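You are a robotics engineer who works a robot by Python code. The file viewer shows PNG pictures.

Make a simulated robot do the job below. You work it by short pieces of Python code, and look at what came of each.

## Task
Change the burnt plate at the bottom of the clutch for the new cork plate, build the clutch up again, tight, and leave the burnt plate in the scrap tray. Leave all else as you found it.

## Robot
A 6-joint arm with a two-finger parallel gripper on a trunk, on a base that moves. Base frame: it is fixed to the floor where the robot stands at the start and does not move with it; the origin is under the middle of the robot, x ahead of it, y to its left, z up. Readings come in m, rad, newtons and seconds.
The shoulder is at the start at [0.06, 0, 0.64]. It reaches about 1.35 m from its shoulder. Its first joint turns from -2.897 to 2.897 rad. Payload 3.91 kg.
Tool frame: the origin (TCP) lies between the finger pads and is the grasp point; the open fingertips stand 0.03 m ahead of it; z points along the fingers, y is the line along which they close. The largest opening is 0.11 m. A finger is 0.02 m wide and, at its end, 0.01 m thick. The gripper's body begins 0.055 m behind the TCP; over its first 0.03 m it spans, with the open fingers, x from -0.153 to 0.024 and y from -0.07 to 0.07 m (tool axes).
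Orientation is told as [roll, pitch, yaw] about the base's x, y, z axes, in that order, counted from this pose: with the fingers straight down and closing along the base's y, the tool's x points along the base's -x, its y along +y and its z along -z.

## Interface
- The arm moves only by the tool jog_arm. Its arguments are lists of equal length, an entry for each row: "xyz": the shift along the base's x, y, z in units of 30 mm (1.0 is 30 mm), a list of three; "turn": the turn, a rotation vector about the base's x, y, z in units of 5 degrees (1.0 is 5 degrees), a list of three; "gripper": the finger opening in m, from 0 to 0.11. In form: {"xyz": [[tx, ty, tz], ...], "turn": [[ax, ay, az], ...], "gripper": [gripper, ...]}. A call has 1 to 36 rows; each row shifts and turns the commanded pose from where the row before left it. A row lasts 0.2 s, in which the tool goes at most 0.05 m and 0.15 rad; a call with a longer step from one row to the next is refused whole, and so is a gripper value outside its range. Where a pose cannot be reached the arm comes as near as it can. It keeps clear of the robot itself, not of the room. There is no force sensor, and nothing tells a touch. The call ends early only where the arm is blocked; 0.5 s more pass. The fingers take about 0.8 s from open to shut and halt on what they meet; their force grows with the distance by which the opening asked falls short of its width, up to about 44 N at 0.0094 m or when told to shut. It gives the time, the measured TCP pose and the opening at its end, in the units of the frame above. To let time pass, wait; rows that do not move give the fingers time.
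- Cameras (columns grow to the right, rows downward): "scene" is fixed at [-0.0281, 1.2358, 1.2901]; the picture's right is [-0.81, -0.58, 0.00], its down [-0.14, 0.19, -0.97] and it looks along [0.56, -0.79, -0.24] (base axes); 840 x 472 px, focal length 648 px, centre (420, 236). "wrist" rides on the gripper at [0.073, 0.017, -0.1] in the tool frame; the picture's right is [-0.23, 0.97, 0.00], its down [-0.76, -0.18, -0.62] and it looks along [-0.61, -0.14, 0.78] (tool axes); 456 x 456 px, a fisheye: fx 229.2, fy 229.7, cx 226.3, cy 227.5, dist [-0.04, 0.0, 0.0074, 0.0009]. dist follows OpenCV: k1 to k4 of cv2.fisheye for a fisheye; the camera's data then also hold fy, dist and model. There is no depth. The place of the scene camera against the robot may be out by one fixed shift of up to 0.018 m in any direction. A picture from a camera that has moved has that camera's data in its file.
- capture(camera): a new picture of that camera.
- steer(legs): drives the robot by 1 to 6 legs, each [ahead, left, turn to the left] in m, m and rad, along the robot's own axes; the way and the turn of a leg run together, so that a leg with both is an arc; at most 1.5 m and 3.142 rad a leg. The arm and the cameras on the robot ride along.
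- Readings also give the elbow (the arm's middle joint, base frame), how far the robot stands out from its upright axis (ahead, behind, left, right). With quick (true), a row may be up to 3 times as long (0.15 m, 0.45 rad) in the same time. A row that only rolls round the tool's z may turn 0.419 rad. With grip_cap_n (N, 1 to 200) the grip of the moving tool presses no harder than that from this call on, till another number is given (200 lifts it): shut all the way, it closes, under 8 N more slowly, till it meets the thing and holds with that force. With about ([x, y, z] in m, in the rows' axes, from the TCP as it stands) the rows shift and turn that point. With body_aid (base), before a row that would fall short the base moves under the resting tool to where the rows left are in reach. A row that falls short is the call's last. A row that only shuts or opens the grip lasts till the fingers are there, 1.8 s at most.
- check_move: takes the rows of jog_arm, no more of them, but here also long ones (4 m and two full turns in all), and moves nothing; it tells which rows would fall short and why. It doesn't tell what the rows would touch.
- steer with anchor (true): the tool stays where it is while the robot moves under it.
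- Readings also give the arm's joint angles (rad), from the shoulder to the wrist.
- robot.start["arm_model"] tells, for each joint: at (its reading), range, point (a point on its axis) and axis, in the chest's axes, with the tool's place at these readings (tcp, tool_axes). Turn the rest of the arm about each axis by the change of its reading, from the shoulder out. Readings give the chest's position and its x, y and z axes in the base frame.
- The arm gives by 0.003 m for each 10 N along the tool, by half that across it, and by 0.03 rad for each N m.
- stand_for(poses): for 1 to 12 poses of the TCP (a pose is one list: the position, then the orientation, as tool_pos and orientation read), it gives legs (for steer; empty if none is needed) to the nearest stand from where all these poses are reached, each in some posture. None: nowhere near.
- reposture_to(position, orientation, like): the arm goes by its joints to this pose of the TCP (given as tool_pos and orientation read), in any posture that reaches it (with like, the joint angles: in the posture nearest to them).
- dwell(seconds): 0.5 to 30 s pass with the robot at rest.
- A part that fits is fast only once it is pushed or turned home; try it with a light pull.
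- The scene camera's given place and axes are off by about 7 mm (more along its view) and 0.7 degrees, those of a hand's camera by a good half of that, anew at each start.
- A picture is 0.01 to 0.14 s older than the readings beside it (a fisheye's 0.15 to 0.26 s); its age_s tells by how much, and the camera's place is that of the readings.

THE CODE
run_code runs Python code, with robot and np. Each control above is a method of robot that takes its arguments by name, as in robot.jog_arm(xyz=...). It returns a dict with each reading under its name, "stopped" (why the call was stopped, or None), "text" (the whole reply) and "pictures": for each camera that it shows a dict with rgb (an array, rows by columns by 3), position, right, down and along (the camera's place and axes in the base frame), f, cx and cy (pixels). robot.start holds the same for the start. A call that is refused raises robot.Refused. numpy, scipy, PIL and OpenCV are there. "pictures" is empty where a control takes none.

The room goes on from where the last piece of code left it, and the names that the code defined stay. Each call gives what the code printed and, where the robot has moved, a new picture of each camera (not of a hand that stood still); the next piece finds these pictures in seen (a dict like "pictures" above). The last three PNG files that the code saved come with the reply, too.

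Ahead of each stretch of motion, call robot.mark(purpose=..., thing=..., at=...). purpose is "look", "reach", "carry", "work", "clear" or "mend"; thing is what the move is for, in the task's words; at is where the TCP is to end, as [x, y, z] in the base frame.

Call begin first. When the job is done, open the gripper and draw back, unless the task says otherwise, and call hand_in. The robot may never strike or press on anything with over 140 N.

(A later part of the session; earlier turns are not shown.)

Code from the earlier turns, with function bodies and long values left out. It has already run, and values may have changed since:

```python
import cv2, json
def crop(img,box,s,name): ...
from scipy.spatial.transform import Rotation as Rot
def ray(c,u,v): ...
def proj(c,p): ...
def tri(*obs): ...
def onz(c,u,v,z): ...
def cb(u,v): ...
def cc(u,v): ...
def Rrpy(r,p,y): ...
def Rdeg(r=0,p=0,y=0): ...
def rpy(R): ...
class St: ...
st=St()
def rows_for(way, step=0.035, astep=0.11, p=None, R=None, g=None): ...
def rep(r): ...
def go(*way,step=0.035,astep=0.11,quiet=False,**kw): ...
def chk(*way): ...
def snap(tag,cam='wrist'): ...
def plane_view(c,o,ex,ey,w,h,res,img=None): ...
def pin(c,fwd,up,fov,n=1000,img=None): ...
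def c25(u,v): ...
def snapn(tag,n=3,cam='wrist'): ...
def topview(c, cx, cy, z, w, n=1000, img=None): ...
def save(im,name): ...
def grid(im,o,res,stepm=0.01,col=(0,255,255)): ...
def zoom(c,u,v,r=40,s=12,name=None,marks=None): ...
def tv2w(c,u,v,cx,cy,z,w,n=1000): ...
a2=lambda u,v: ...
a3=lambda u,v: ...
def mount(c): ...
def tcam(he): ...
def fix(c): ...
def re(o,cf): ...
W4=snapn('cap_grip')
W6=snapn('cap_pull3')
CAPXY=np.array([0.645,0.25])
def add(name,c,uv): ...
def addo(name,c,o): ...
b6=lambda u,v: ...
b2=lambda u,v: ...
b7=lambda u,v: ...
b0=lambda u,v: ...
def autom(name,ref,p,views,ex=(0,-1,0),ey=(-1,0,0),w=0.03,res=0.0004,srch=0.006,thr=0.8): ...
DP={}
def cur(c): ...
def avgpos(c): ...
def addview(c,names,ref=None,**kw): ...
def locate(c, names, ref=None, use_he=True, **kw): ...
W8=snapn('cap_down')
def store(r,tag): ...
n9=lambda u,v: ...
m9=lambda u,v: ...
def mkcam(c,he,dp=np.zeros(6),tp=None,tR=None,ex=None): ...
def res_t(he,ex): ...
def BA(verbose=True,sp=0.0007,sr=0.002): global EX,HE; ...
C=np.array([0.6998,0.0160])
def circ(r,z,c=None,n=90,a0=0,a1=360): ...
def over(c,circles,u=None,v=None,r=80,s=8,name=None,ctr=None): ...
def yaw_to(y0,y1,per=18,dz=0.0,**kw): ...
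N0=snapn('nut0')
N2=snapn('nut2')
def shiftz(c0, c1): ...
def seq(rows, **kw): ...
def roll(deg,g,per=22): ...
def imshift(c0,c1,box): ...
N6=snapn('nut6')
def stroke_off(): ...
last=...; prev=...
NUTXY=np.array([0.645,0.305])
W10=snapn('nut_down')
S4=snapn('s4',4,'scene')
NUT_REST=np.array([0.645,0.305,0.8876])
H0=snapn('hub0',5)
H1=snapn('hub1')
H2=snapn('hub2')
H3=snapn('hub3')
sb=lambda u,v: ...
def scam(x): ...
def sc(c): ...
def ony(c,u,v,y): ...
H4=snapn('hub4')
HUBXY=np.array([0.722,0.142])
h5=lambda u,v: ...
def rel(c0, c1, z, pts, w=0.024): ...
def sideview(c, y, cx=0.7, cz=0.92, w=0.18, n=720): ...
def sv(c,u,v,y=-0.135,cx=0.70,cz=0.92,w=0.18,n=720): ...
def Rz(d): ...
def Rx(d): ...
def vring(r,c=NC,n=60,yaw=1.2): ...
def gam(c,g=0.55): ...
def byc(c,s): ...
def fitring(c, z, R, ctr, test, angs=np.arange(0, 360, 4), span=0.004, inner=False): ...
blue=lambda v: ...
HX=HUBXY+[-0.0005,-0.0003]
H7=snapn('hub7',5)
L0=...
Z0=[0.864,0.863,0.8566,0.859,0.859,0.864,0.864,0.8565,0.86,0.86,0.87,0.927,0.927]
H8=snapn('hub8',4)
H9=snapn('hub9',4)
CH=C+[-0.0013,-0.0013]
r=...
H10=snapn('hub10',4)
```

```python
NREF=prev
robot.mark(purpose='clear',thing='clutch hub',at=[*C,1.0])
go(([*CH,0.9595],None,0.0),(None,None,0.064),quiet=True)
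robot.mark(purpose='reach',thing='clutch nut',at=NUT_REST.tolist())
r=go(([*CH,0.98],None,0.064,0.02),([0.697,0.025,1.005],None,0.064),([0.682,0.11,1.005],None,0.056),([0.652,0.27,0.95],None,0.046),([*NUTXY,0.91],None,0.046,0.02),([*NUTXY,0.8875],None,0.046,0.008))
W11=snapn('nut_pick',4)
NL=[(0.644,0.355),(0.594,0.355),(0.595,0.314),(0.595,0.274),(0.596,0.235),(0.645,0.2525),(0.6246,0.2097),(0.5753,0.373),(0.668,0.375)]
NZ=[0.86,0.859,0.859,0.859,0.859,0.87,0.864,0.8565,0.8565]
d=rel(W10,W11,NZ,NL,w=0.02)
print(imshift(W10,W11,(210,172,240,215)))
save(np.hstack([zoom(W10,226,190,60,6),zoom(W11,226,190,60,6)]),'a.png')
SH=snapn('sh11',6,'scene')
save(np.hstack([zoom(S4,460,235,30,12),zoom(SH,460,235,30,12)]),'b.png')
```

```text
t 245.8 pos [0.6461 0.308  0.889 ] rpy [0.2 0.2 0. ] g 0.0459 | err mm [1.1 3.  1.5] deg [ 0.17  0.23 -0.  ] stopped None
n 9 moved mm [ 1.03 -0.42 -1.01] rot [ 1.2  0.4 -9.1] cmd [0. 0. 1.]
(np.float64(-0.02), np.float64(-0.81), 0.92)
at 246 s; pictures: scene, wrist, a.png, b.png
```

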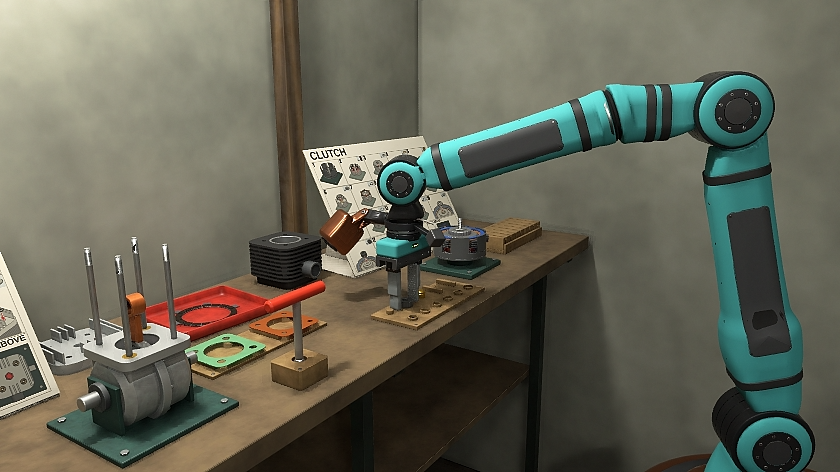

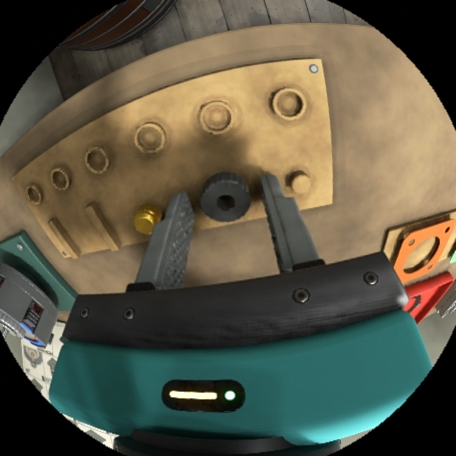

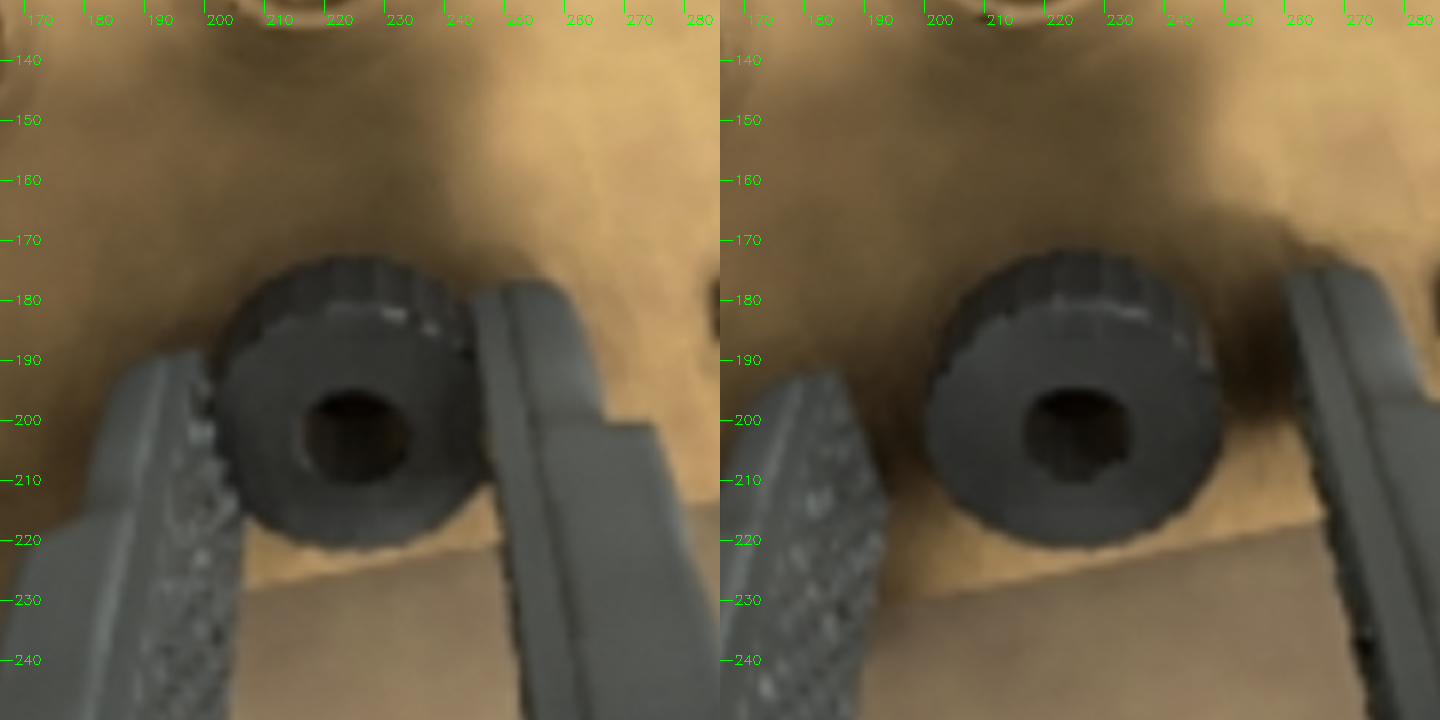

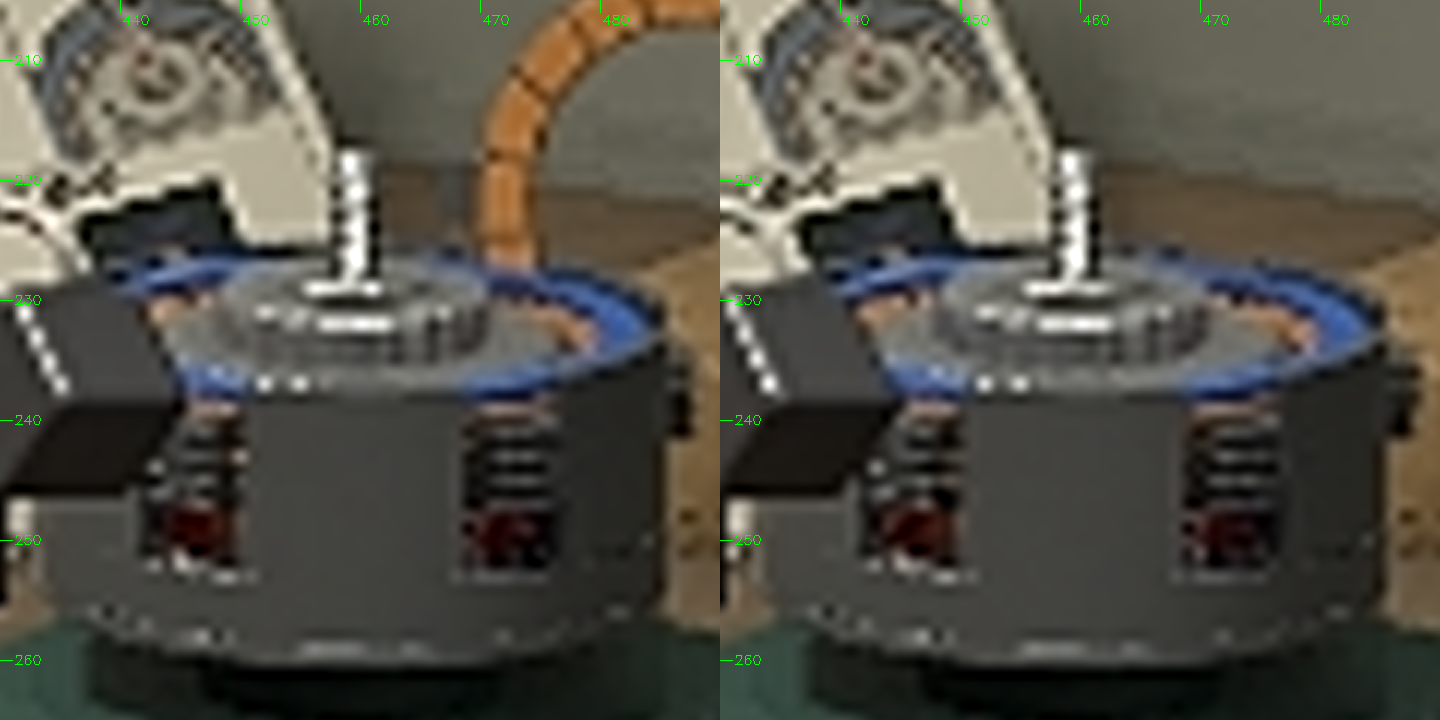

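```python
NX=NUTXY+[-0.0008,0]
r=go(([*NX,0.8877],None,0.04),(None,None,0.0),grip_cap_n=200)
robot.mark(purpose='carry',thing='clutch nut',at=[*C,0.978])
r=go(([*NX,0.91],None,None,0.012),([0.648,0.29,0.95],Rdeg(0,0,8),None),([0.67,0.17,1.0],Rdeg(0,0,65),None),([0.695,0.05,1.02],Rdeg(0,0,130),None),([*C,1.01],Rdeg(0,0,160),None),([*C,0.9965],None,None,0.005),astep=0.145)
N10=snapn('nut10',5)
L1=[(0.757,0.075),(0.759,-0.041),(0.769,0.086),(0.771,-0.053),(0.667,-0.137),(0.756,-0.135),(0.645,0.2525),(0.6246,0.2097)]+[tuple(C+0.058*np.array([np.cos(np.radians(a)),np.sin(np.radians(a))])) for a in (31,331,271,91)]
Z1=[0.863,0.863,0.86,0.86,0.891,0.891,0.87,0.864]+[0.929]*4
for ref in (NREF,N2,N6): d=rel(ref,N10,Z1,L1,w=0.02)
print('nut in hand',imshift(NREF,N10,(208,178,242,218)))
save(np.hstack([zoom(gam(NREF),226,190,60,6),zoom(gam(N10),226,190,60,6)]),'a.png')
SN=snapn('sn10',4,'scene');zoom(SN,460,220,25,24,'b.png')
```

```text
t 246.8 pos [0.6462 0.3081 0.8894] rpy [0.1 0.3 0. ] g 0.0267 | err mm [2.  3.1 1.7] deg [ 0.06  0.34 -0.  ] stopped None
t 252.5 pos [0.7013 0.0185 0.9984] rpy [4.000e-01 1.000e-01 1.598e+02] g 0.0267 | err mm [1.5 2.5 1.9] deg [-0.42  0.03 -0.2 ] stopped None
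n 10 moved mm [ 0.67  0.08 14.96] rot [-7.3  1.4 10. ] cmd [ 0.   0.  13.2]
n 9 moved mm [ 0.27  0.88 25.15] rot [-5.7  3.2  6.9] cmd [ 0.   0.  22.5]
n 9 moved mm [ 0.56  0.67 21.91] rot [-5.1  2.2 13.8] cmd [ 0.  0. 16.]
nut in hand (np.float64(-1.07), np.float64(-5.41), 0.52)
at 252 s; pictures: scene, wrist, a.png, b.png
```

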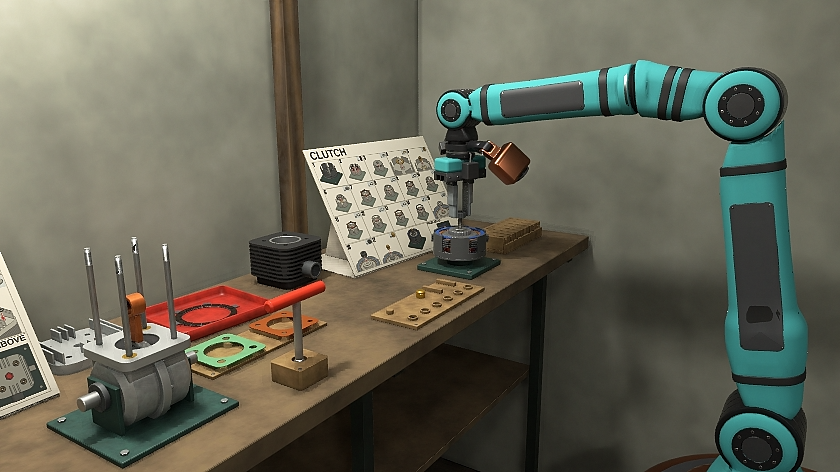

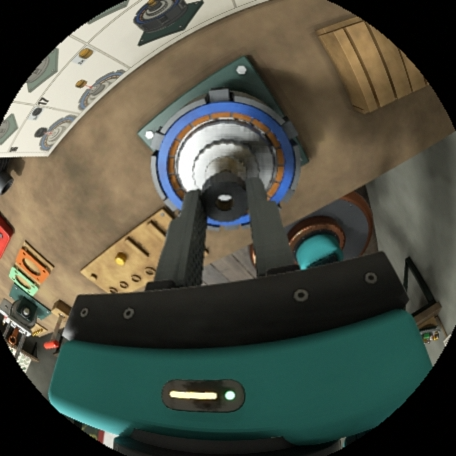

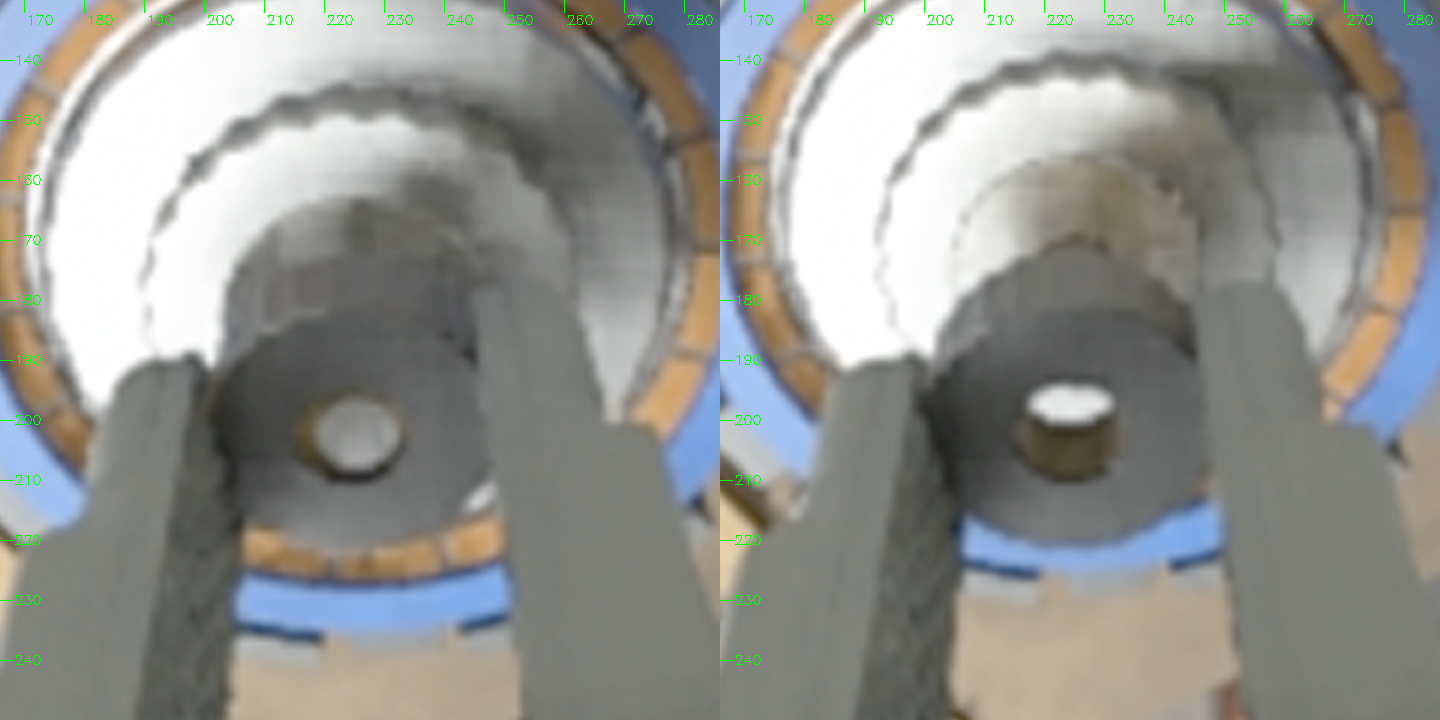

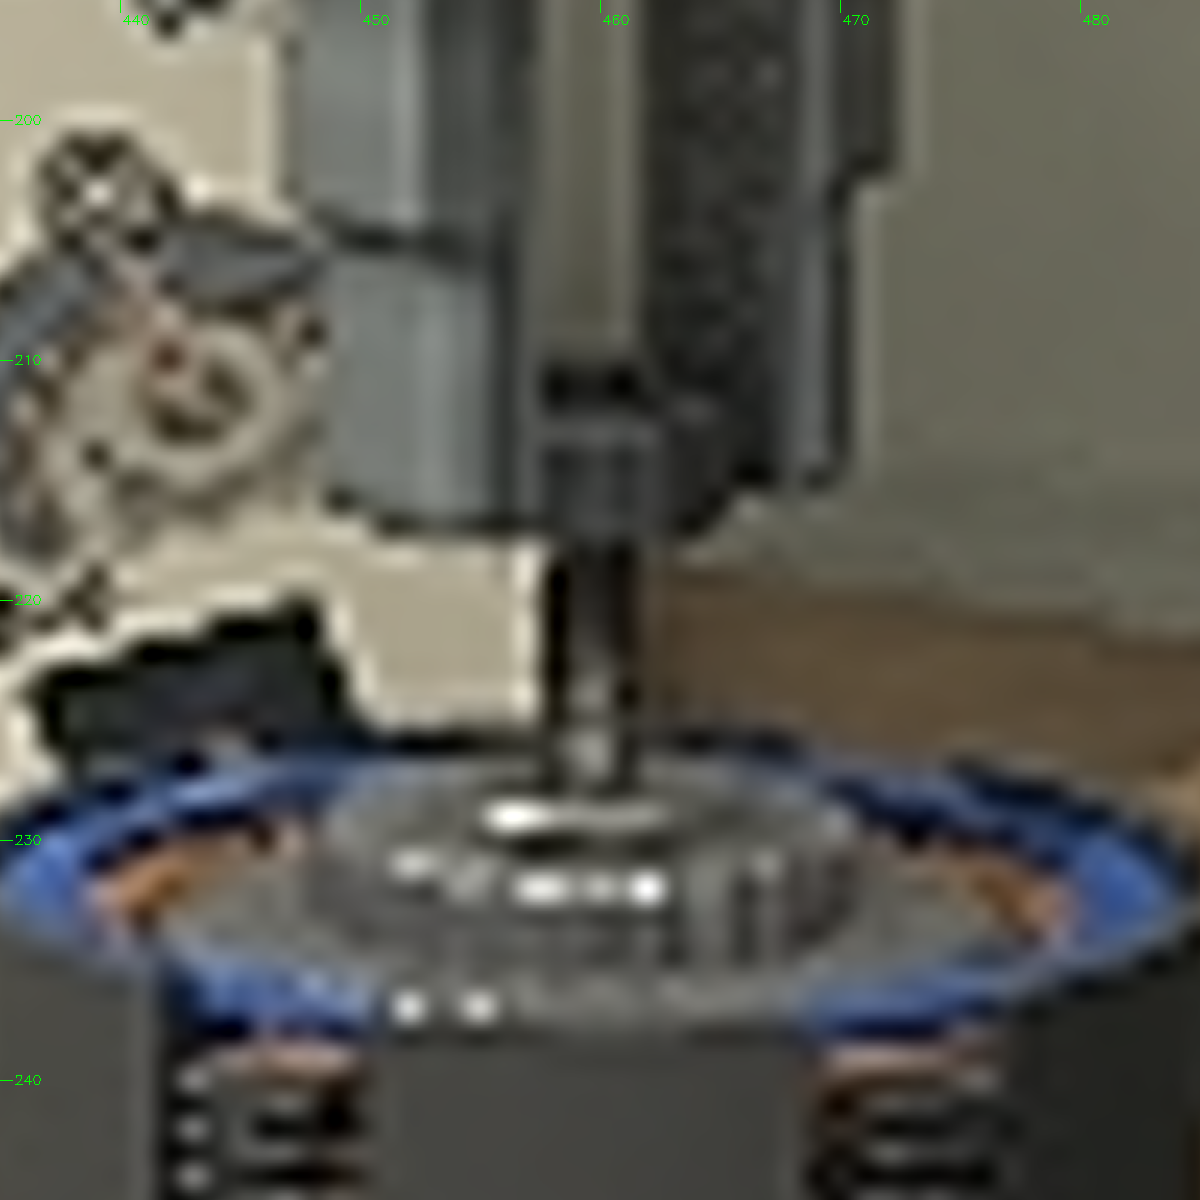

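```python
CNUT=C+[-0.0007,-0.0004]
r=go(([*CNUT,0.987],None,None,0.002))
if r['tool_pos'][2]-st.p[2]<0.0042:
    r=go(([*CNUT,0.9752],None,None,0.003))
N11=snapn('nut11',4)
for ref in (N2,N6): d=rel(ref,N11,Z1,L1,w=0.02)
print(imshift(N2,N11,(208,226,246,246)),imshift(last,N11,(208,226,246,246)))
save(np.hstack([zoom(gam(last),226,190,60,6),zoom(gam(N11),226,190,60,6)]),'a.png')
```

```text
t 253.7 pos [0.6989 0.0177 0.9902] rpy [4.000e-01 1.000e-01 1.598e+02] g 0.0267 | err mm [-0.2  2.1  3.2] deg [-0.4   0.08 -0.2 ] stopped None
t 254.8 pos [0.699  0.0178 0.9783] rpy [  0.4  -0.2 159.7] g 0.0268 | err mm [-0.1  2.2  3.1] deg [-0.3   0.35 -0.26] stopped None
n 11 moved mm [-0.59  0.46  6.18] rot [-5.6  4.4  6.7] cmd [-0.7 -0.4  1.2]
n 10 moved mm [0.1  0.38 2.62] rot [-5.2  5.3 11.3] cmd [-0.7 -0.4 -5.3]
(np.float64(-0.82), np.float64(-5.88), 0.9) (np.float64(-0.92), np.float64(-1.73), 0.97)
at 255 s; pictures: scene, wrist, a.png
```

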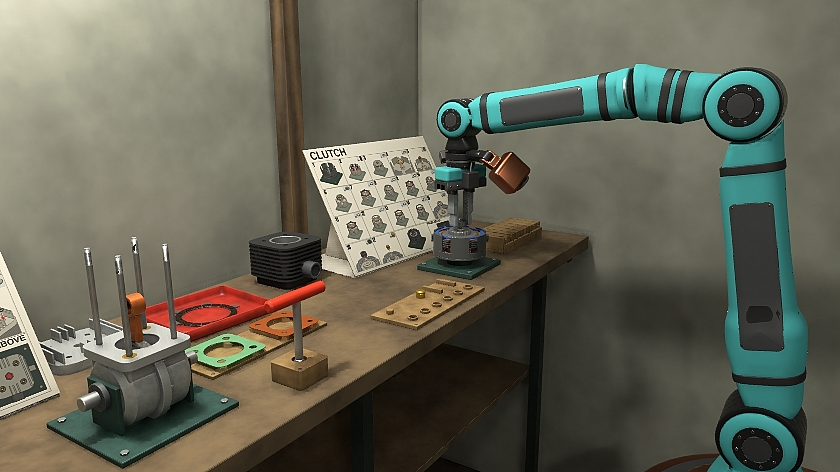

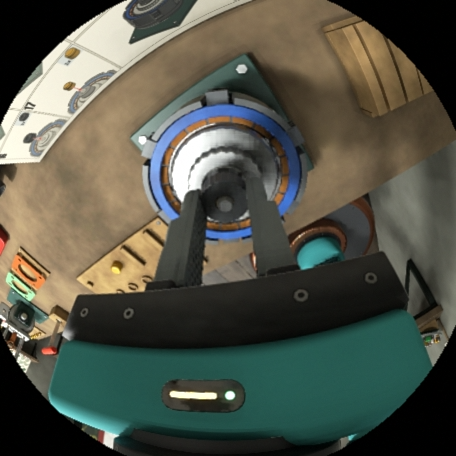

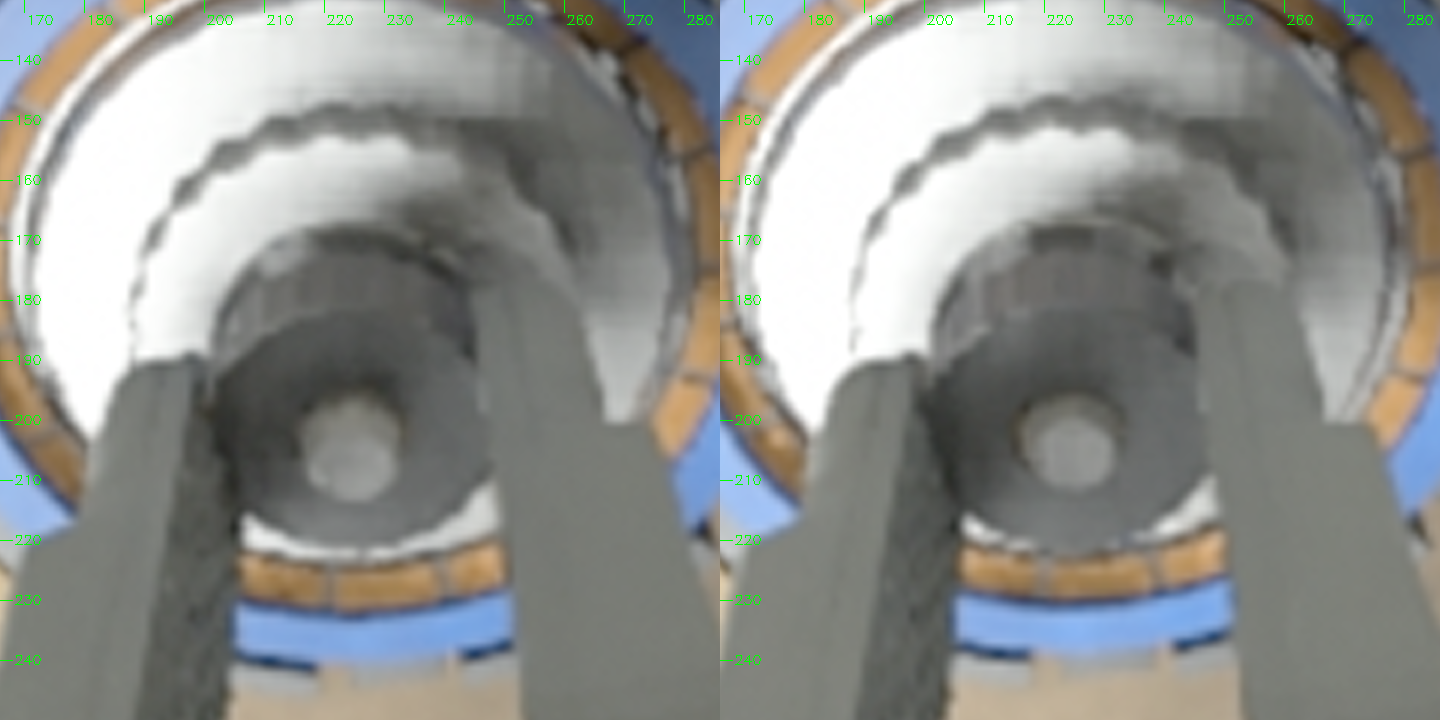

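```python
robot.mark(purpose='work',thing='clutch nut',at=[*C,0.972])
r=seq(roll(-320,0.0,16))
N12=snapn('nut12',3)
r=seq([(0,0,0.0012,0,0.0),(0,0,0,0,0.042)]+roll(320,0.042)+[(0,0,0,0,0.042)]*2)
N13=snapn('nut13',4);SN=snapn('sn13',4,'scene')
def shaftzoom(L,name): save(np.hstack([zoom(gam(c),226,195,36,6) for c in L]),name)
shaftzoom([N11,N12,N13],'a.png')
```

```text
t 259.3 pos [0.6986 0.0169 0.9781] rpy [   0.5   -0.2 -159.7] g 0.0267 | err mm [-0.5  1.3  2.9] deg [-0.51  0.06  0.32] stopped None
t 264.3 pos [0.6997 0.0192 0.9763] rpy [0.0e+00 1.0e-01 1.6e+02] g 0.0415 | err mm [ 0.6  3.6 -0.1] deg [-0.02 -0.05  0.03] stopped None
at 264 s; pictures: scene, wrist, a.png
```

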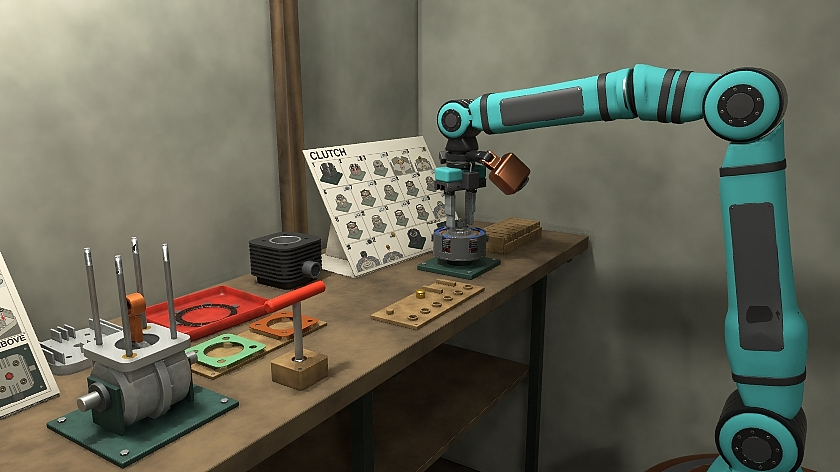

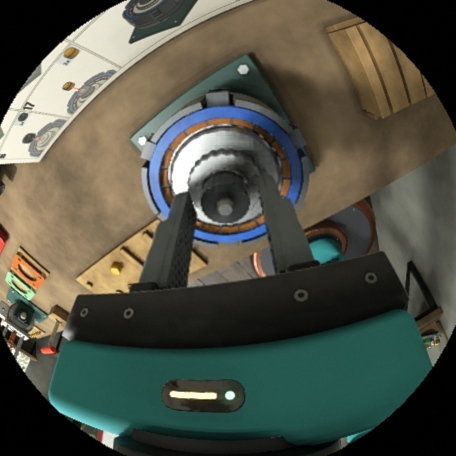

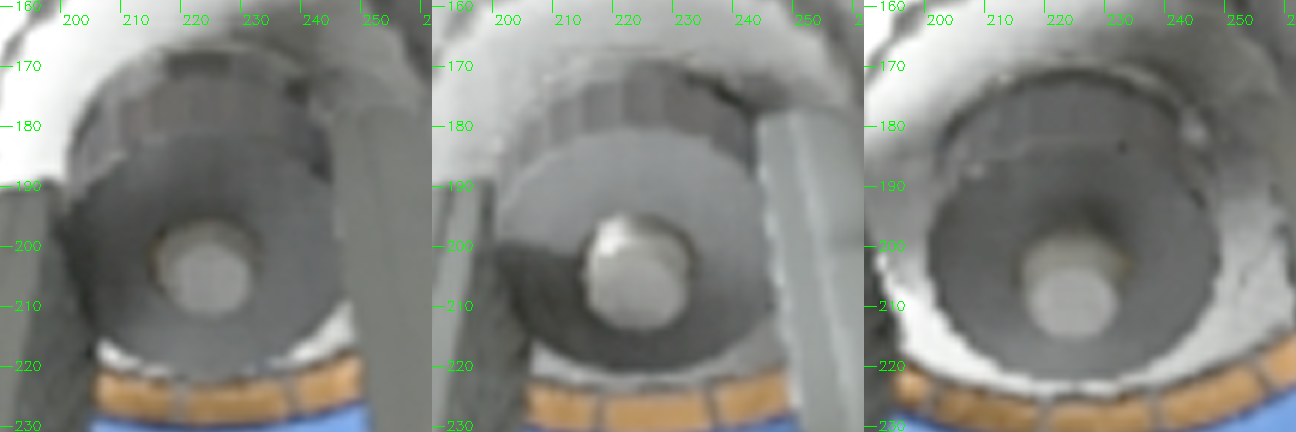

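```python
LL=[]
for k in range(3):
    r=seq([(0,0,0,0,0.0),(0,0,-0.002,-8,0.0)]+roll(-312,0.0,16))
    LL.append(snapn('nut14_%d'%k,3))
    lag=np.degrees(Rot.from_matrix(Rrpy(*r['orientation'])@st.R.T).as_rotvec())[2]
    if r['stopped'] or abs(lag)>1.2: print('lag',lag);break
    if k<2 or True:
        r=seq([(0,0,0.0007,0,0.0),(0,0,0,0,0.042)]+roll(320,0.042)+[(0,0,0,0,0.042)]*2)
print(st.p)
shaftzoom(LL[-3:]+[N0],'a.png')
```

```text
t 269.5 pos [0.7    0.0181 0.9758] rpy [ 2.000e-01 -1.000e-01 -1.597e+02] g 0.0269 | err mm [0.9 2.5 1.4] deg [-0.2   0.05  0.26] stopped None
t 273.8 pos [0.6991 0.0178 0.9761] rpy [  0.2  -0.2 160. ] g 0.042 | err mm [0.  2.2 1. ] deg [-0.14  0.29  0.03] stopped None
t 279.1 pos [0.6991 0.0163 0.9742] rpy [   0.2   -0.3 -159.8] g 0.0268 | err mm [0.  0.7 1.1] deg [-0.31  0.19  0.2 ] stopped None
t 283.4 pos [0.6993 0.0183 0.9736] rpy [  0.   -0.2 160. ] g 0.0422 | err mm [ 0.2  2.7 -0.2] deg [0.06 0.16 0.03] stopped None
t 288.6 pos [0.6991 0.0172 0.9728] rpy [   0.3    0.  -159.9] g 0.0268 | err mm [0.  1.6 1. ] deg [-0.27 -0.1   0.09] stopped None
t 292.9 pos [0.6986 0.0176 0.973 ] rpy [-1.0e-01  1.0e-01  1.6e+02] g 0.0419 | err mm [-0.5  2.   0.5] deg [ 0.07 -0.15  0.03] stopped None
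[0.6991 0.0156 0.9725]
at 293 s; pictures: scene, wrist, a.png
```

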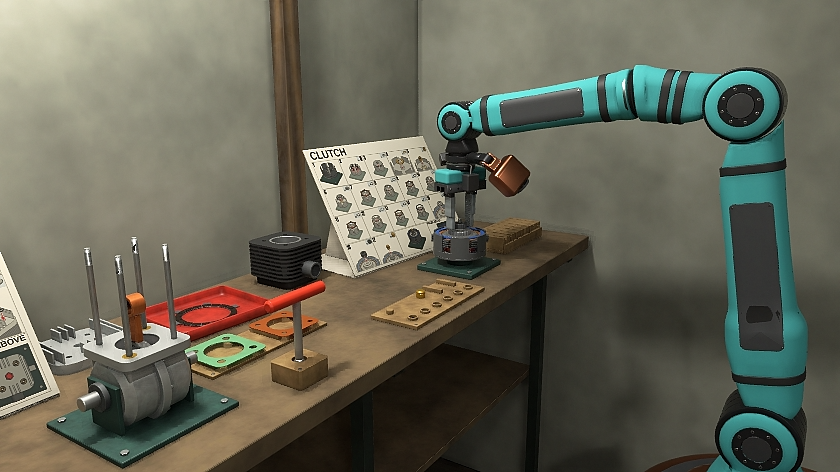

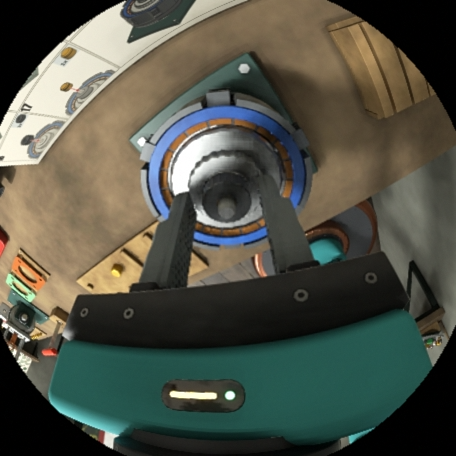

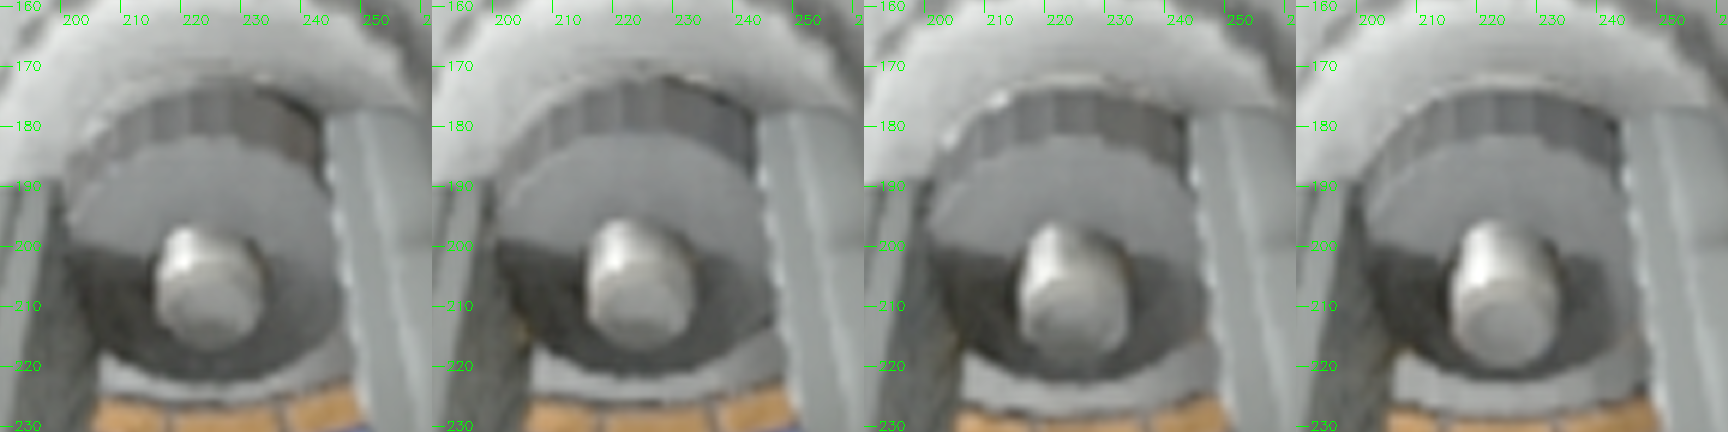

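```python
def lagof(r): return np.degrees(Rot.from_matrix(Rrpy(*r['orientation'])@st.R.T).as_rotvec())[2]
r=seq([(0,0,0,0,0.0),(0,0,-0.001,-8,0.0)]+roll(-112,0.0,16))
turned=120
while turned<320 and not r['stopped'] and abs(lagof(r))<0.9:
    r=seq(roll(-40,0.0,10));turned+=40
print(turned,lagof(r))
N15=snapn('nut15',4)
shaftzoom([LL[-1],N15,N0],'a.png')
```

```text
t 295.8 pos [0.701  0.0179 0.9731] rpy [ 0.  -0.1 40.1] g 0.0268 | err mm [1.9 2.3 1.6] deg [ 0.04 -0.04  0.11] stopped None
t 297.1 pos [0.7007 0.0173 0.972 ] rpy [0.  0.1 0.1] g 0.0268 | err mm [1.6 1.7 0.5] deg [-0.    0.06  0.06] stopped None
t 298.5 pos [0.7004 0.0168 0.9719] rpy [ -0.1  -0.2 -39.6] g 0.0268 | err mm [1.3 1.2 0.4] deg [-0.2  -0.06  0.35] stopped None
t 299.9 pos [0.6994 0.0171 0.9732] rpy [  0.1  -0.3 -79.5] g 0.0269 | err mm [0.3 1.5 1.7] deg [-0.26 -0.16  0.47] stopped None
t 301.3 pos [0.7005 0.0183 0.9717] rpy [   0.2   -0.2 -119.3] g 0.0282 | err mm [1.4 2.7 0.2] deg [-0.31 -0.09  0.65] stopped None
t 302.7 pos [0.7003 0.0172 0.9709] rpy [   0.2    0.  -158.9] g 0.0276 | err mm [ 1.2  1.6 -0.6] deg [-0.21 -0.08  1.06] stopped None
320 1.0615062153495471
at 303 s; pictures: scene, wrist, a.png
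```

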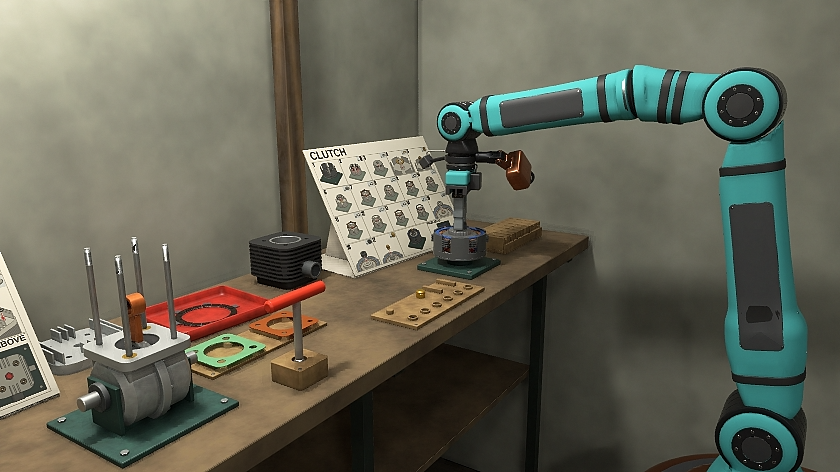

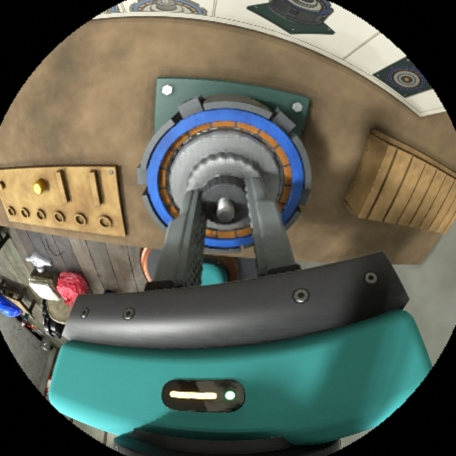

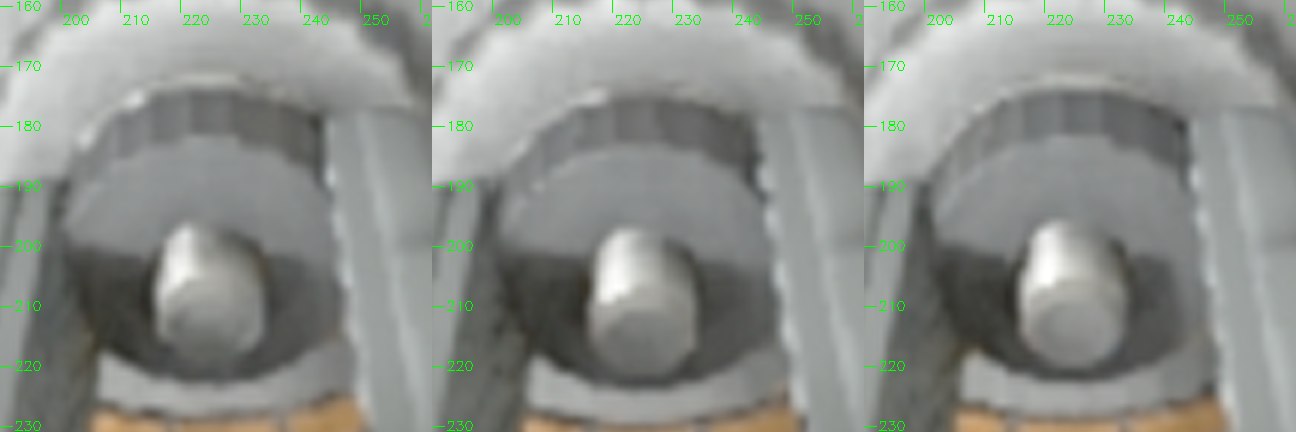

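```python
r=seq([(0,0,0.002,0,0.0),(0,0,0,0,0.042)]+roll(200,0.042)+[(0,0,0,0,0.042)]*2+[(0,0,0,0,0.0)])
TT=[snapn('t0',4)]
for k,dg in enumerate([7,7,26]):
    r=seq(roll(-dg,0.0,7));TT.append(snapn('t%d'%(k+1),4));print('lag',lagof(r))
def facets(c,z):
    a=np.radians(np.linspace(-70,70,420))+np.arctan2(*(cur(c)['position'][:2]-C)[::-1])*0+np.radians(200)
    P3=np.stack([np.repeat((c['tp'][0]+0.0148*np.cos(a))[None],60,0),np.repeat((c['tp'][1]+0.0148*np.sin(a))[None],60,0),np.repeat(np.linspace(z+0.009,z-0.009,60)[:,None],420,1)],-1)
    uv=proj(cur(c),P3.reshape(-1,3)).reshape(60,420,2).astype(np.float32)
    im=cv2.remap(gam(c,0.5)['rgb'],uv[...,0],uv[...,1],cv2.INTER_CUBIC)
    return cv2.resize(np.clip((im.astype(float)-70)*2.5,0,255).astype(np.uint8),None,fx=3,fy=3)
save(np.vstack([facets(c,0.946) for c in TT]),'b.png')
shaftzoom(TT,'a.png')
```

```text
t 306.9 pos [0.7002 0.0164 0.9729] rpy [ 0.2  0.2 39.9] g 0.0286 | err mm [ 1.1  0.8 -0.6] deg [ 0.02  0.24 -0.07] stopped None
t 307.7 pos [0.7    0.0164 0.973 ] rpy [ 0.   0.3 32.7] g 0.0279 | err mm [ 0.9  0.8 -0.5] deg [-0.16  0.24 -0.28] stopped None
lag -0.28410930613364704
t 308.4 pos [0.6997 0.0163 0.9732] rpy [-0.1  0.3 26.2] g 0.0269 | err mm [ 0.6  0.7 -0.3] deg [-0.23  0.21  0.24] stopped None
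lag 0.24175291234400803
t 309.7 pos [0.6997 0.0163 0.9733] rpy [-0.2  0.1  0.4] g 0.0285 | err mm [ 0.6  0.7 -0.2] deg [-0.17  0.11  0.4 ] stopped None
lag 0.4012419094367083
at 310 s; pictures: scene, wrist, b.png, a.png
```

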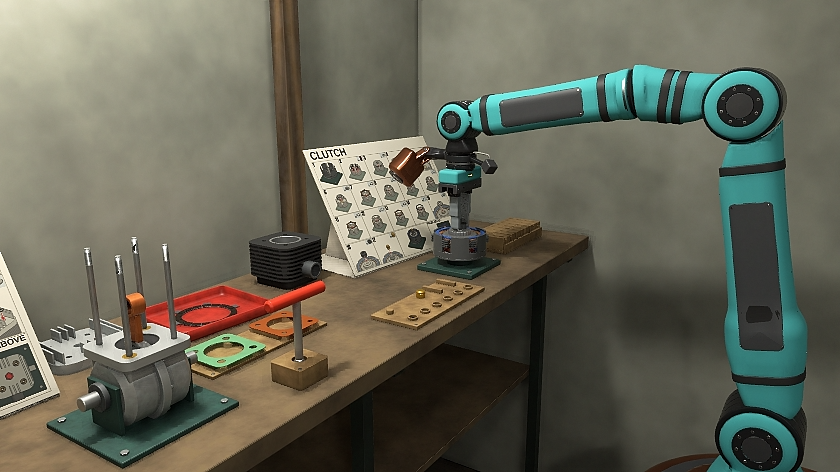

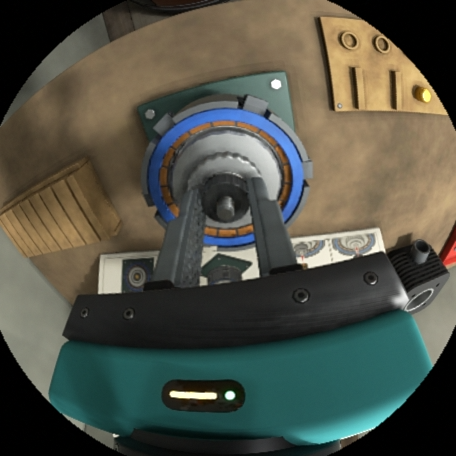

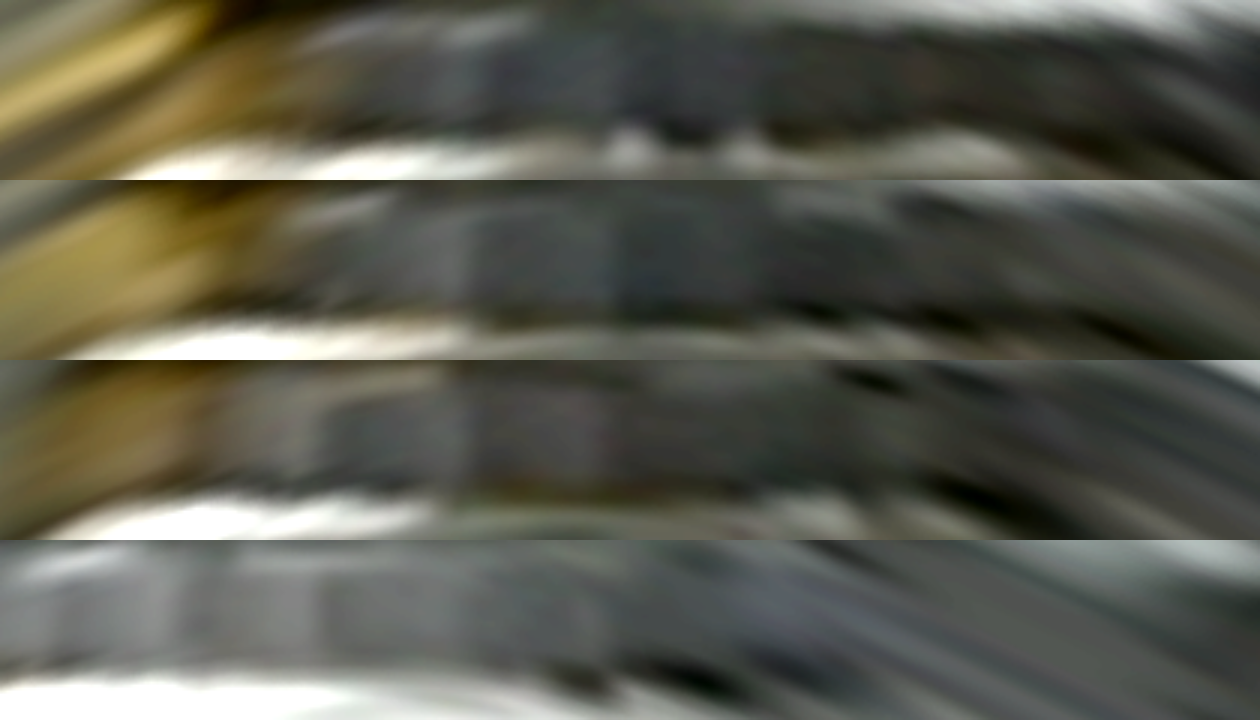

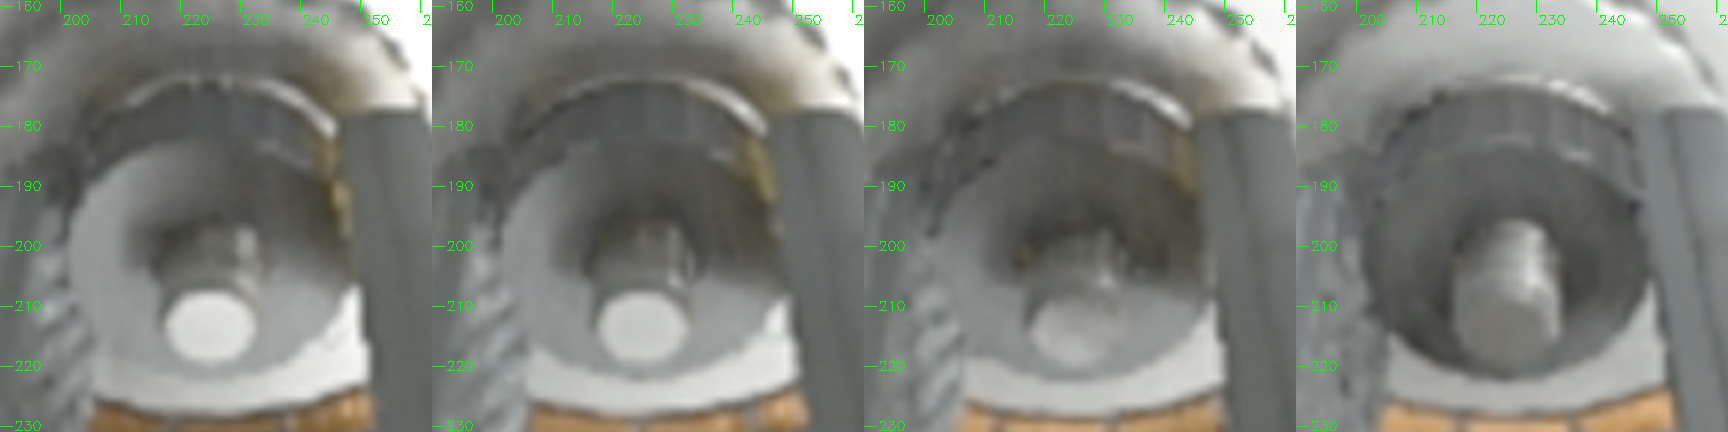

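```python
robot.mark(purpose='clear',thing='clutch nut',at=[*C,1.0])
go((None,None,0.044),quiet=True)
robot.mark(purpose='reach',thing='gold cap of the clutch',at=[*CAPXY,0.891])
r=go(([*CNUT,0.985],Rdeg(),0.044,0.012),([0.697,0.03,1.008],None,0.044),([0.683,0.10,1.005],None,0.04),([0.651,0.225,0.95],None,0.036),([*CAPXY,0.912],None,0.036,0.02),([*CAPXY,0.8912],None,0.036,0.007))
W12=snapn('cap_pick',4)
NL2=[(0.644,0.355),(0.594,0.355),(0.595,0.314),(0.595,0.274),(0.596,0.235),(0.597,0.194),(0.6246,0.2097),(0.5753,0.373),(0.668,0.375),(0.6668,0.1366)]
NZ2=[0.86,0.859,0.859,0.859,0.859,0.859,0.864,0.8565,0.8565,0.8566]
d=rel(W8,W12,NZ2,NL2,w=0.02)
print(imshift(W8,W12,(214,184,236,218)))
save(np.hstack([zoom(W8,226,195,40,9),zoom(W12,226,195,40,9)]),'a.png')
```

```text
t 314.5 pos [0.6454 0.2521 0.8909] rpy [ 0.2  0.2 -0.3] g 0.0364 | err mm [ 0.4  2.1 -0.3] deg [ 0.23  0.23 -0.29] stopped None
n 9 moved mm [ 0.74  0.65 -3.14] rot [ 3.7  2.8 -3.4] cmd [ 0.   0.  -0.8]
(np.float64(0.18), np.float64(0.64), 0.85)
at 315 s; pictures: scene, wrist, a.png
```

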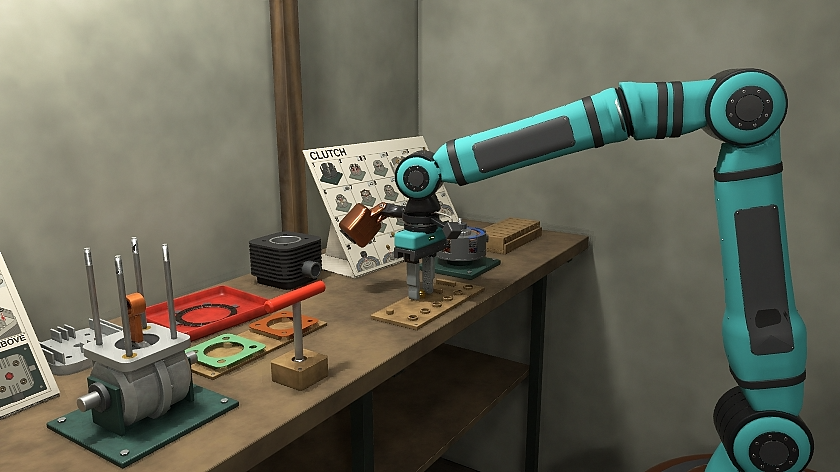

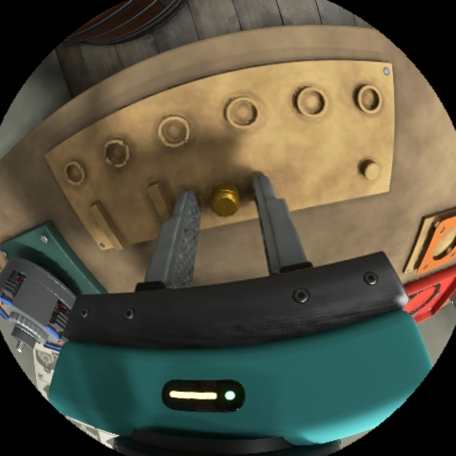

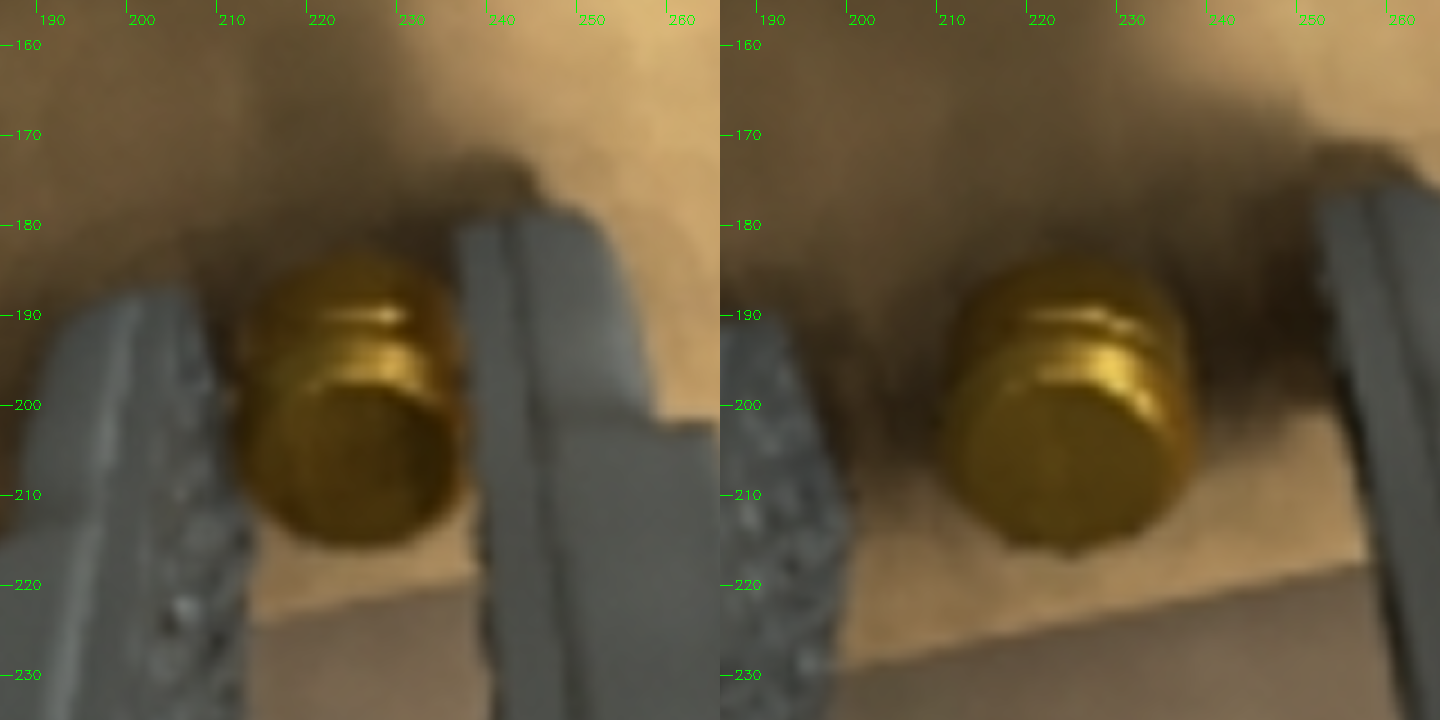

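```python
r=go((None,None,0.0),grip_cap_n=40)
robot.mark(purpose='carry',thing='gold cap of the clutch',at=[*C,0.985])
CC=C+[-0.0012,0.0003]
r=go(([*CAPXY,0.915],None,None,0.012),([0.652,0.215,0.975],None,None),([0.683,0.09,1.018],None,None),([*CC,1.015],None,None,0.026),([*CC,0.999],None,None,0.0055))
W13=snapn('cap_above',5)
for ref in (W4,W6,H1,TT[-1]): print(ref['tag'],ref['tp'],end=' ');d=rel(ref,W13,Z0,L0,w=0.02)
print('cap in hand',imshift(W4,W13,(214,186,236,216)),imshift(W6,W13,(214,186,236,214)))
save(np.hstack([zoom(gam(W4),226,190,48,5),zoom(gam(W6),226,190,48,5),zoom(gam(W13),226,190,48,5)]),'a.png')
SN=snapn('scap',4,'scene');zoom(SN,460,220,25,24,'b.png')
```

```text
t 315.5 pos [0.646  0.2534 0.891 ] rpy [ 0.2  0.2 -0.3] g 0.0167 | err mm [ 1.   3.4 -0.2] deg [ 0.23  0.23 -0.29] stopped None
t 319.3 pos [0.6993 0.0187 1.0016] rpy [ 0.1  0.1 -0.3] g 0.0167 | err mm [0.7 2.4 2.6] deg [ 0.11  0.11 -0.29] stopped None
cap_grip [0.6989 0.0175 0.9871] n 13 moved mm [ 0.54 -0.07 11.73] rot [ 5.5  0.8 -3.2] cmd [-0.3 -1.2 11.9]
cap_pull3 [0.6992 0.017  0.996 ] n 13 moved mm [ 0.6  -0.93  4.6 ] rot [5.6 2.4 1.4] cmd [-0.6 -0.7  3. ]
hub1 [0.6998 0.016  0.9605] n 10 moved mm [-1.09 -1.28 38.77] rot [10.3 -7.1 -6.4] cmd [-1.2  0.3 38.5]
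t3 [0.6991 0.0156 0.9735] n 12 moved mm [-1.11  0.72 26.29] rot [  4.   -2.1 -23.3] cmd [-0.5  0.7 25.5]
cap in hand (np.float64(-0.51), np.float64(-1.21), 0.86) (np.float64(-0.33), np.float64(0.12), 0.97)
at 319 s; pictures: scene, wrist, a.png, b.png
```

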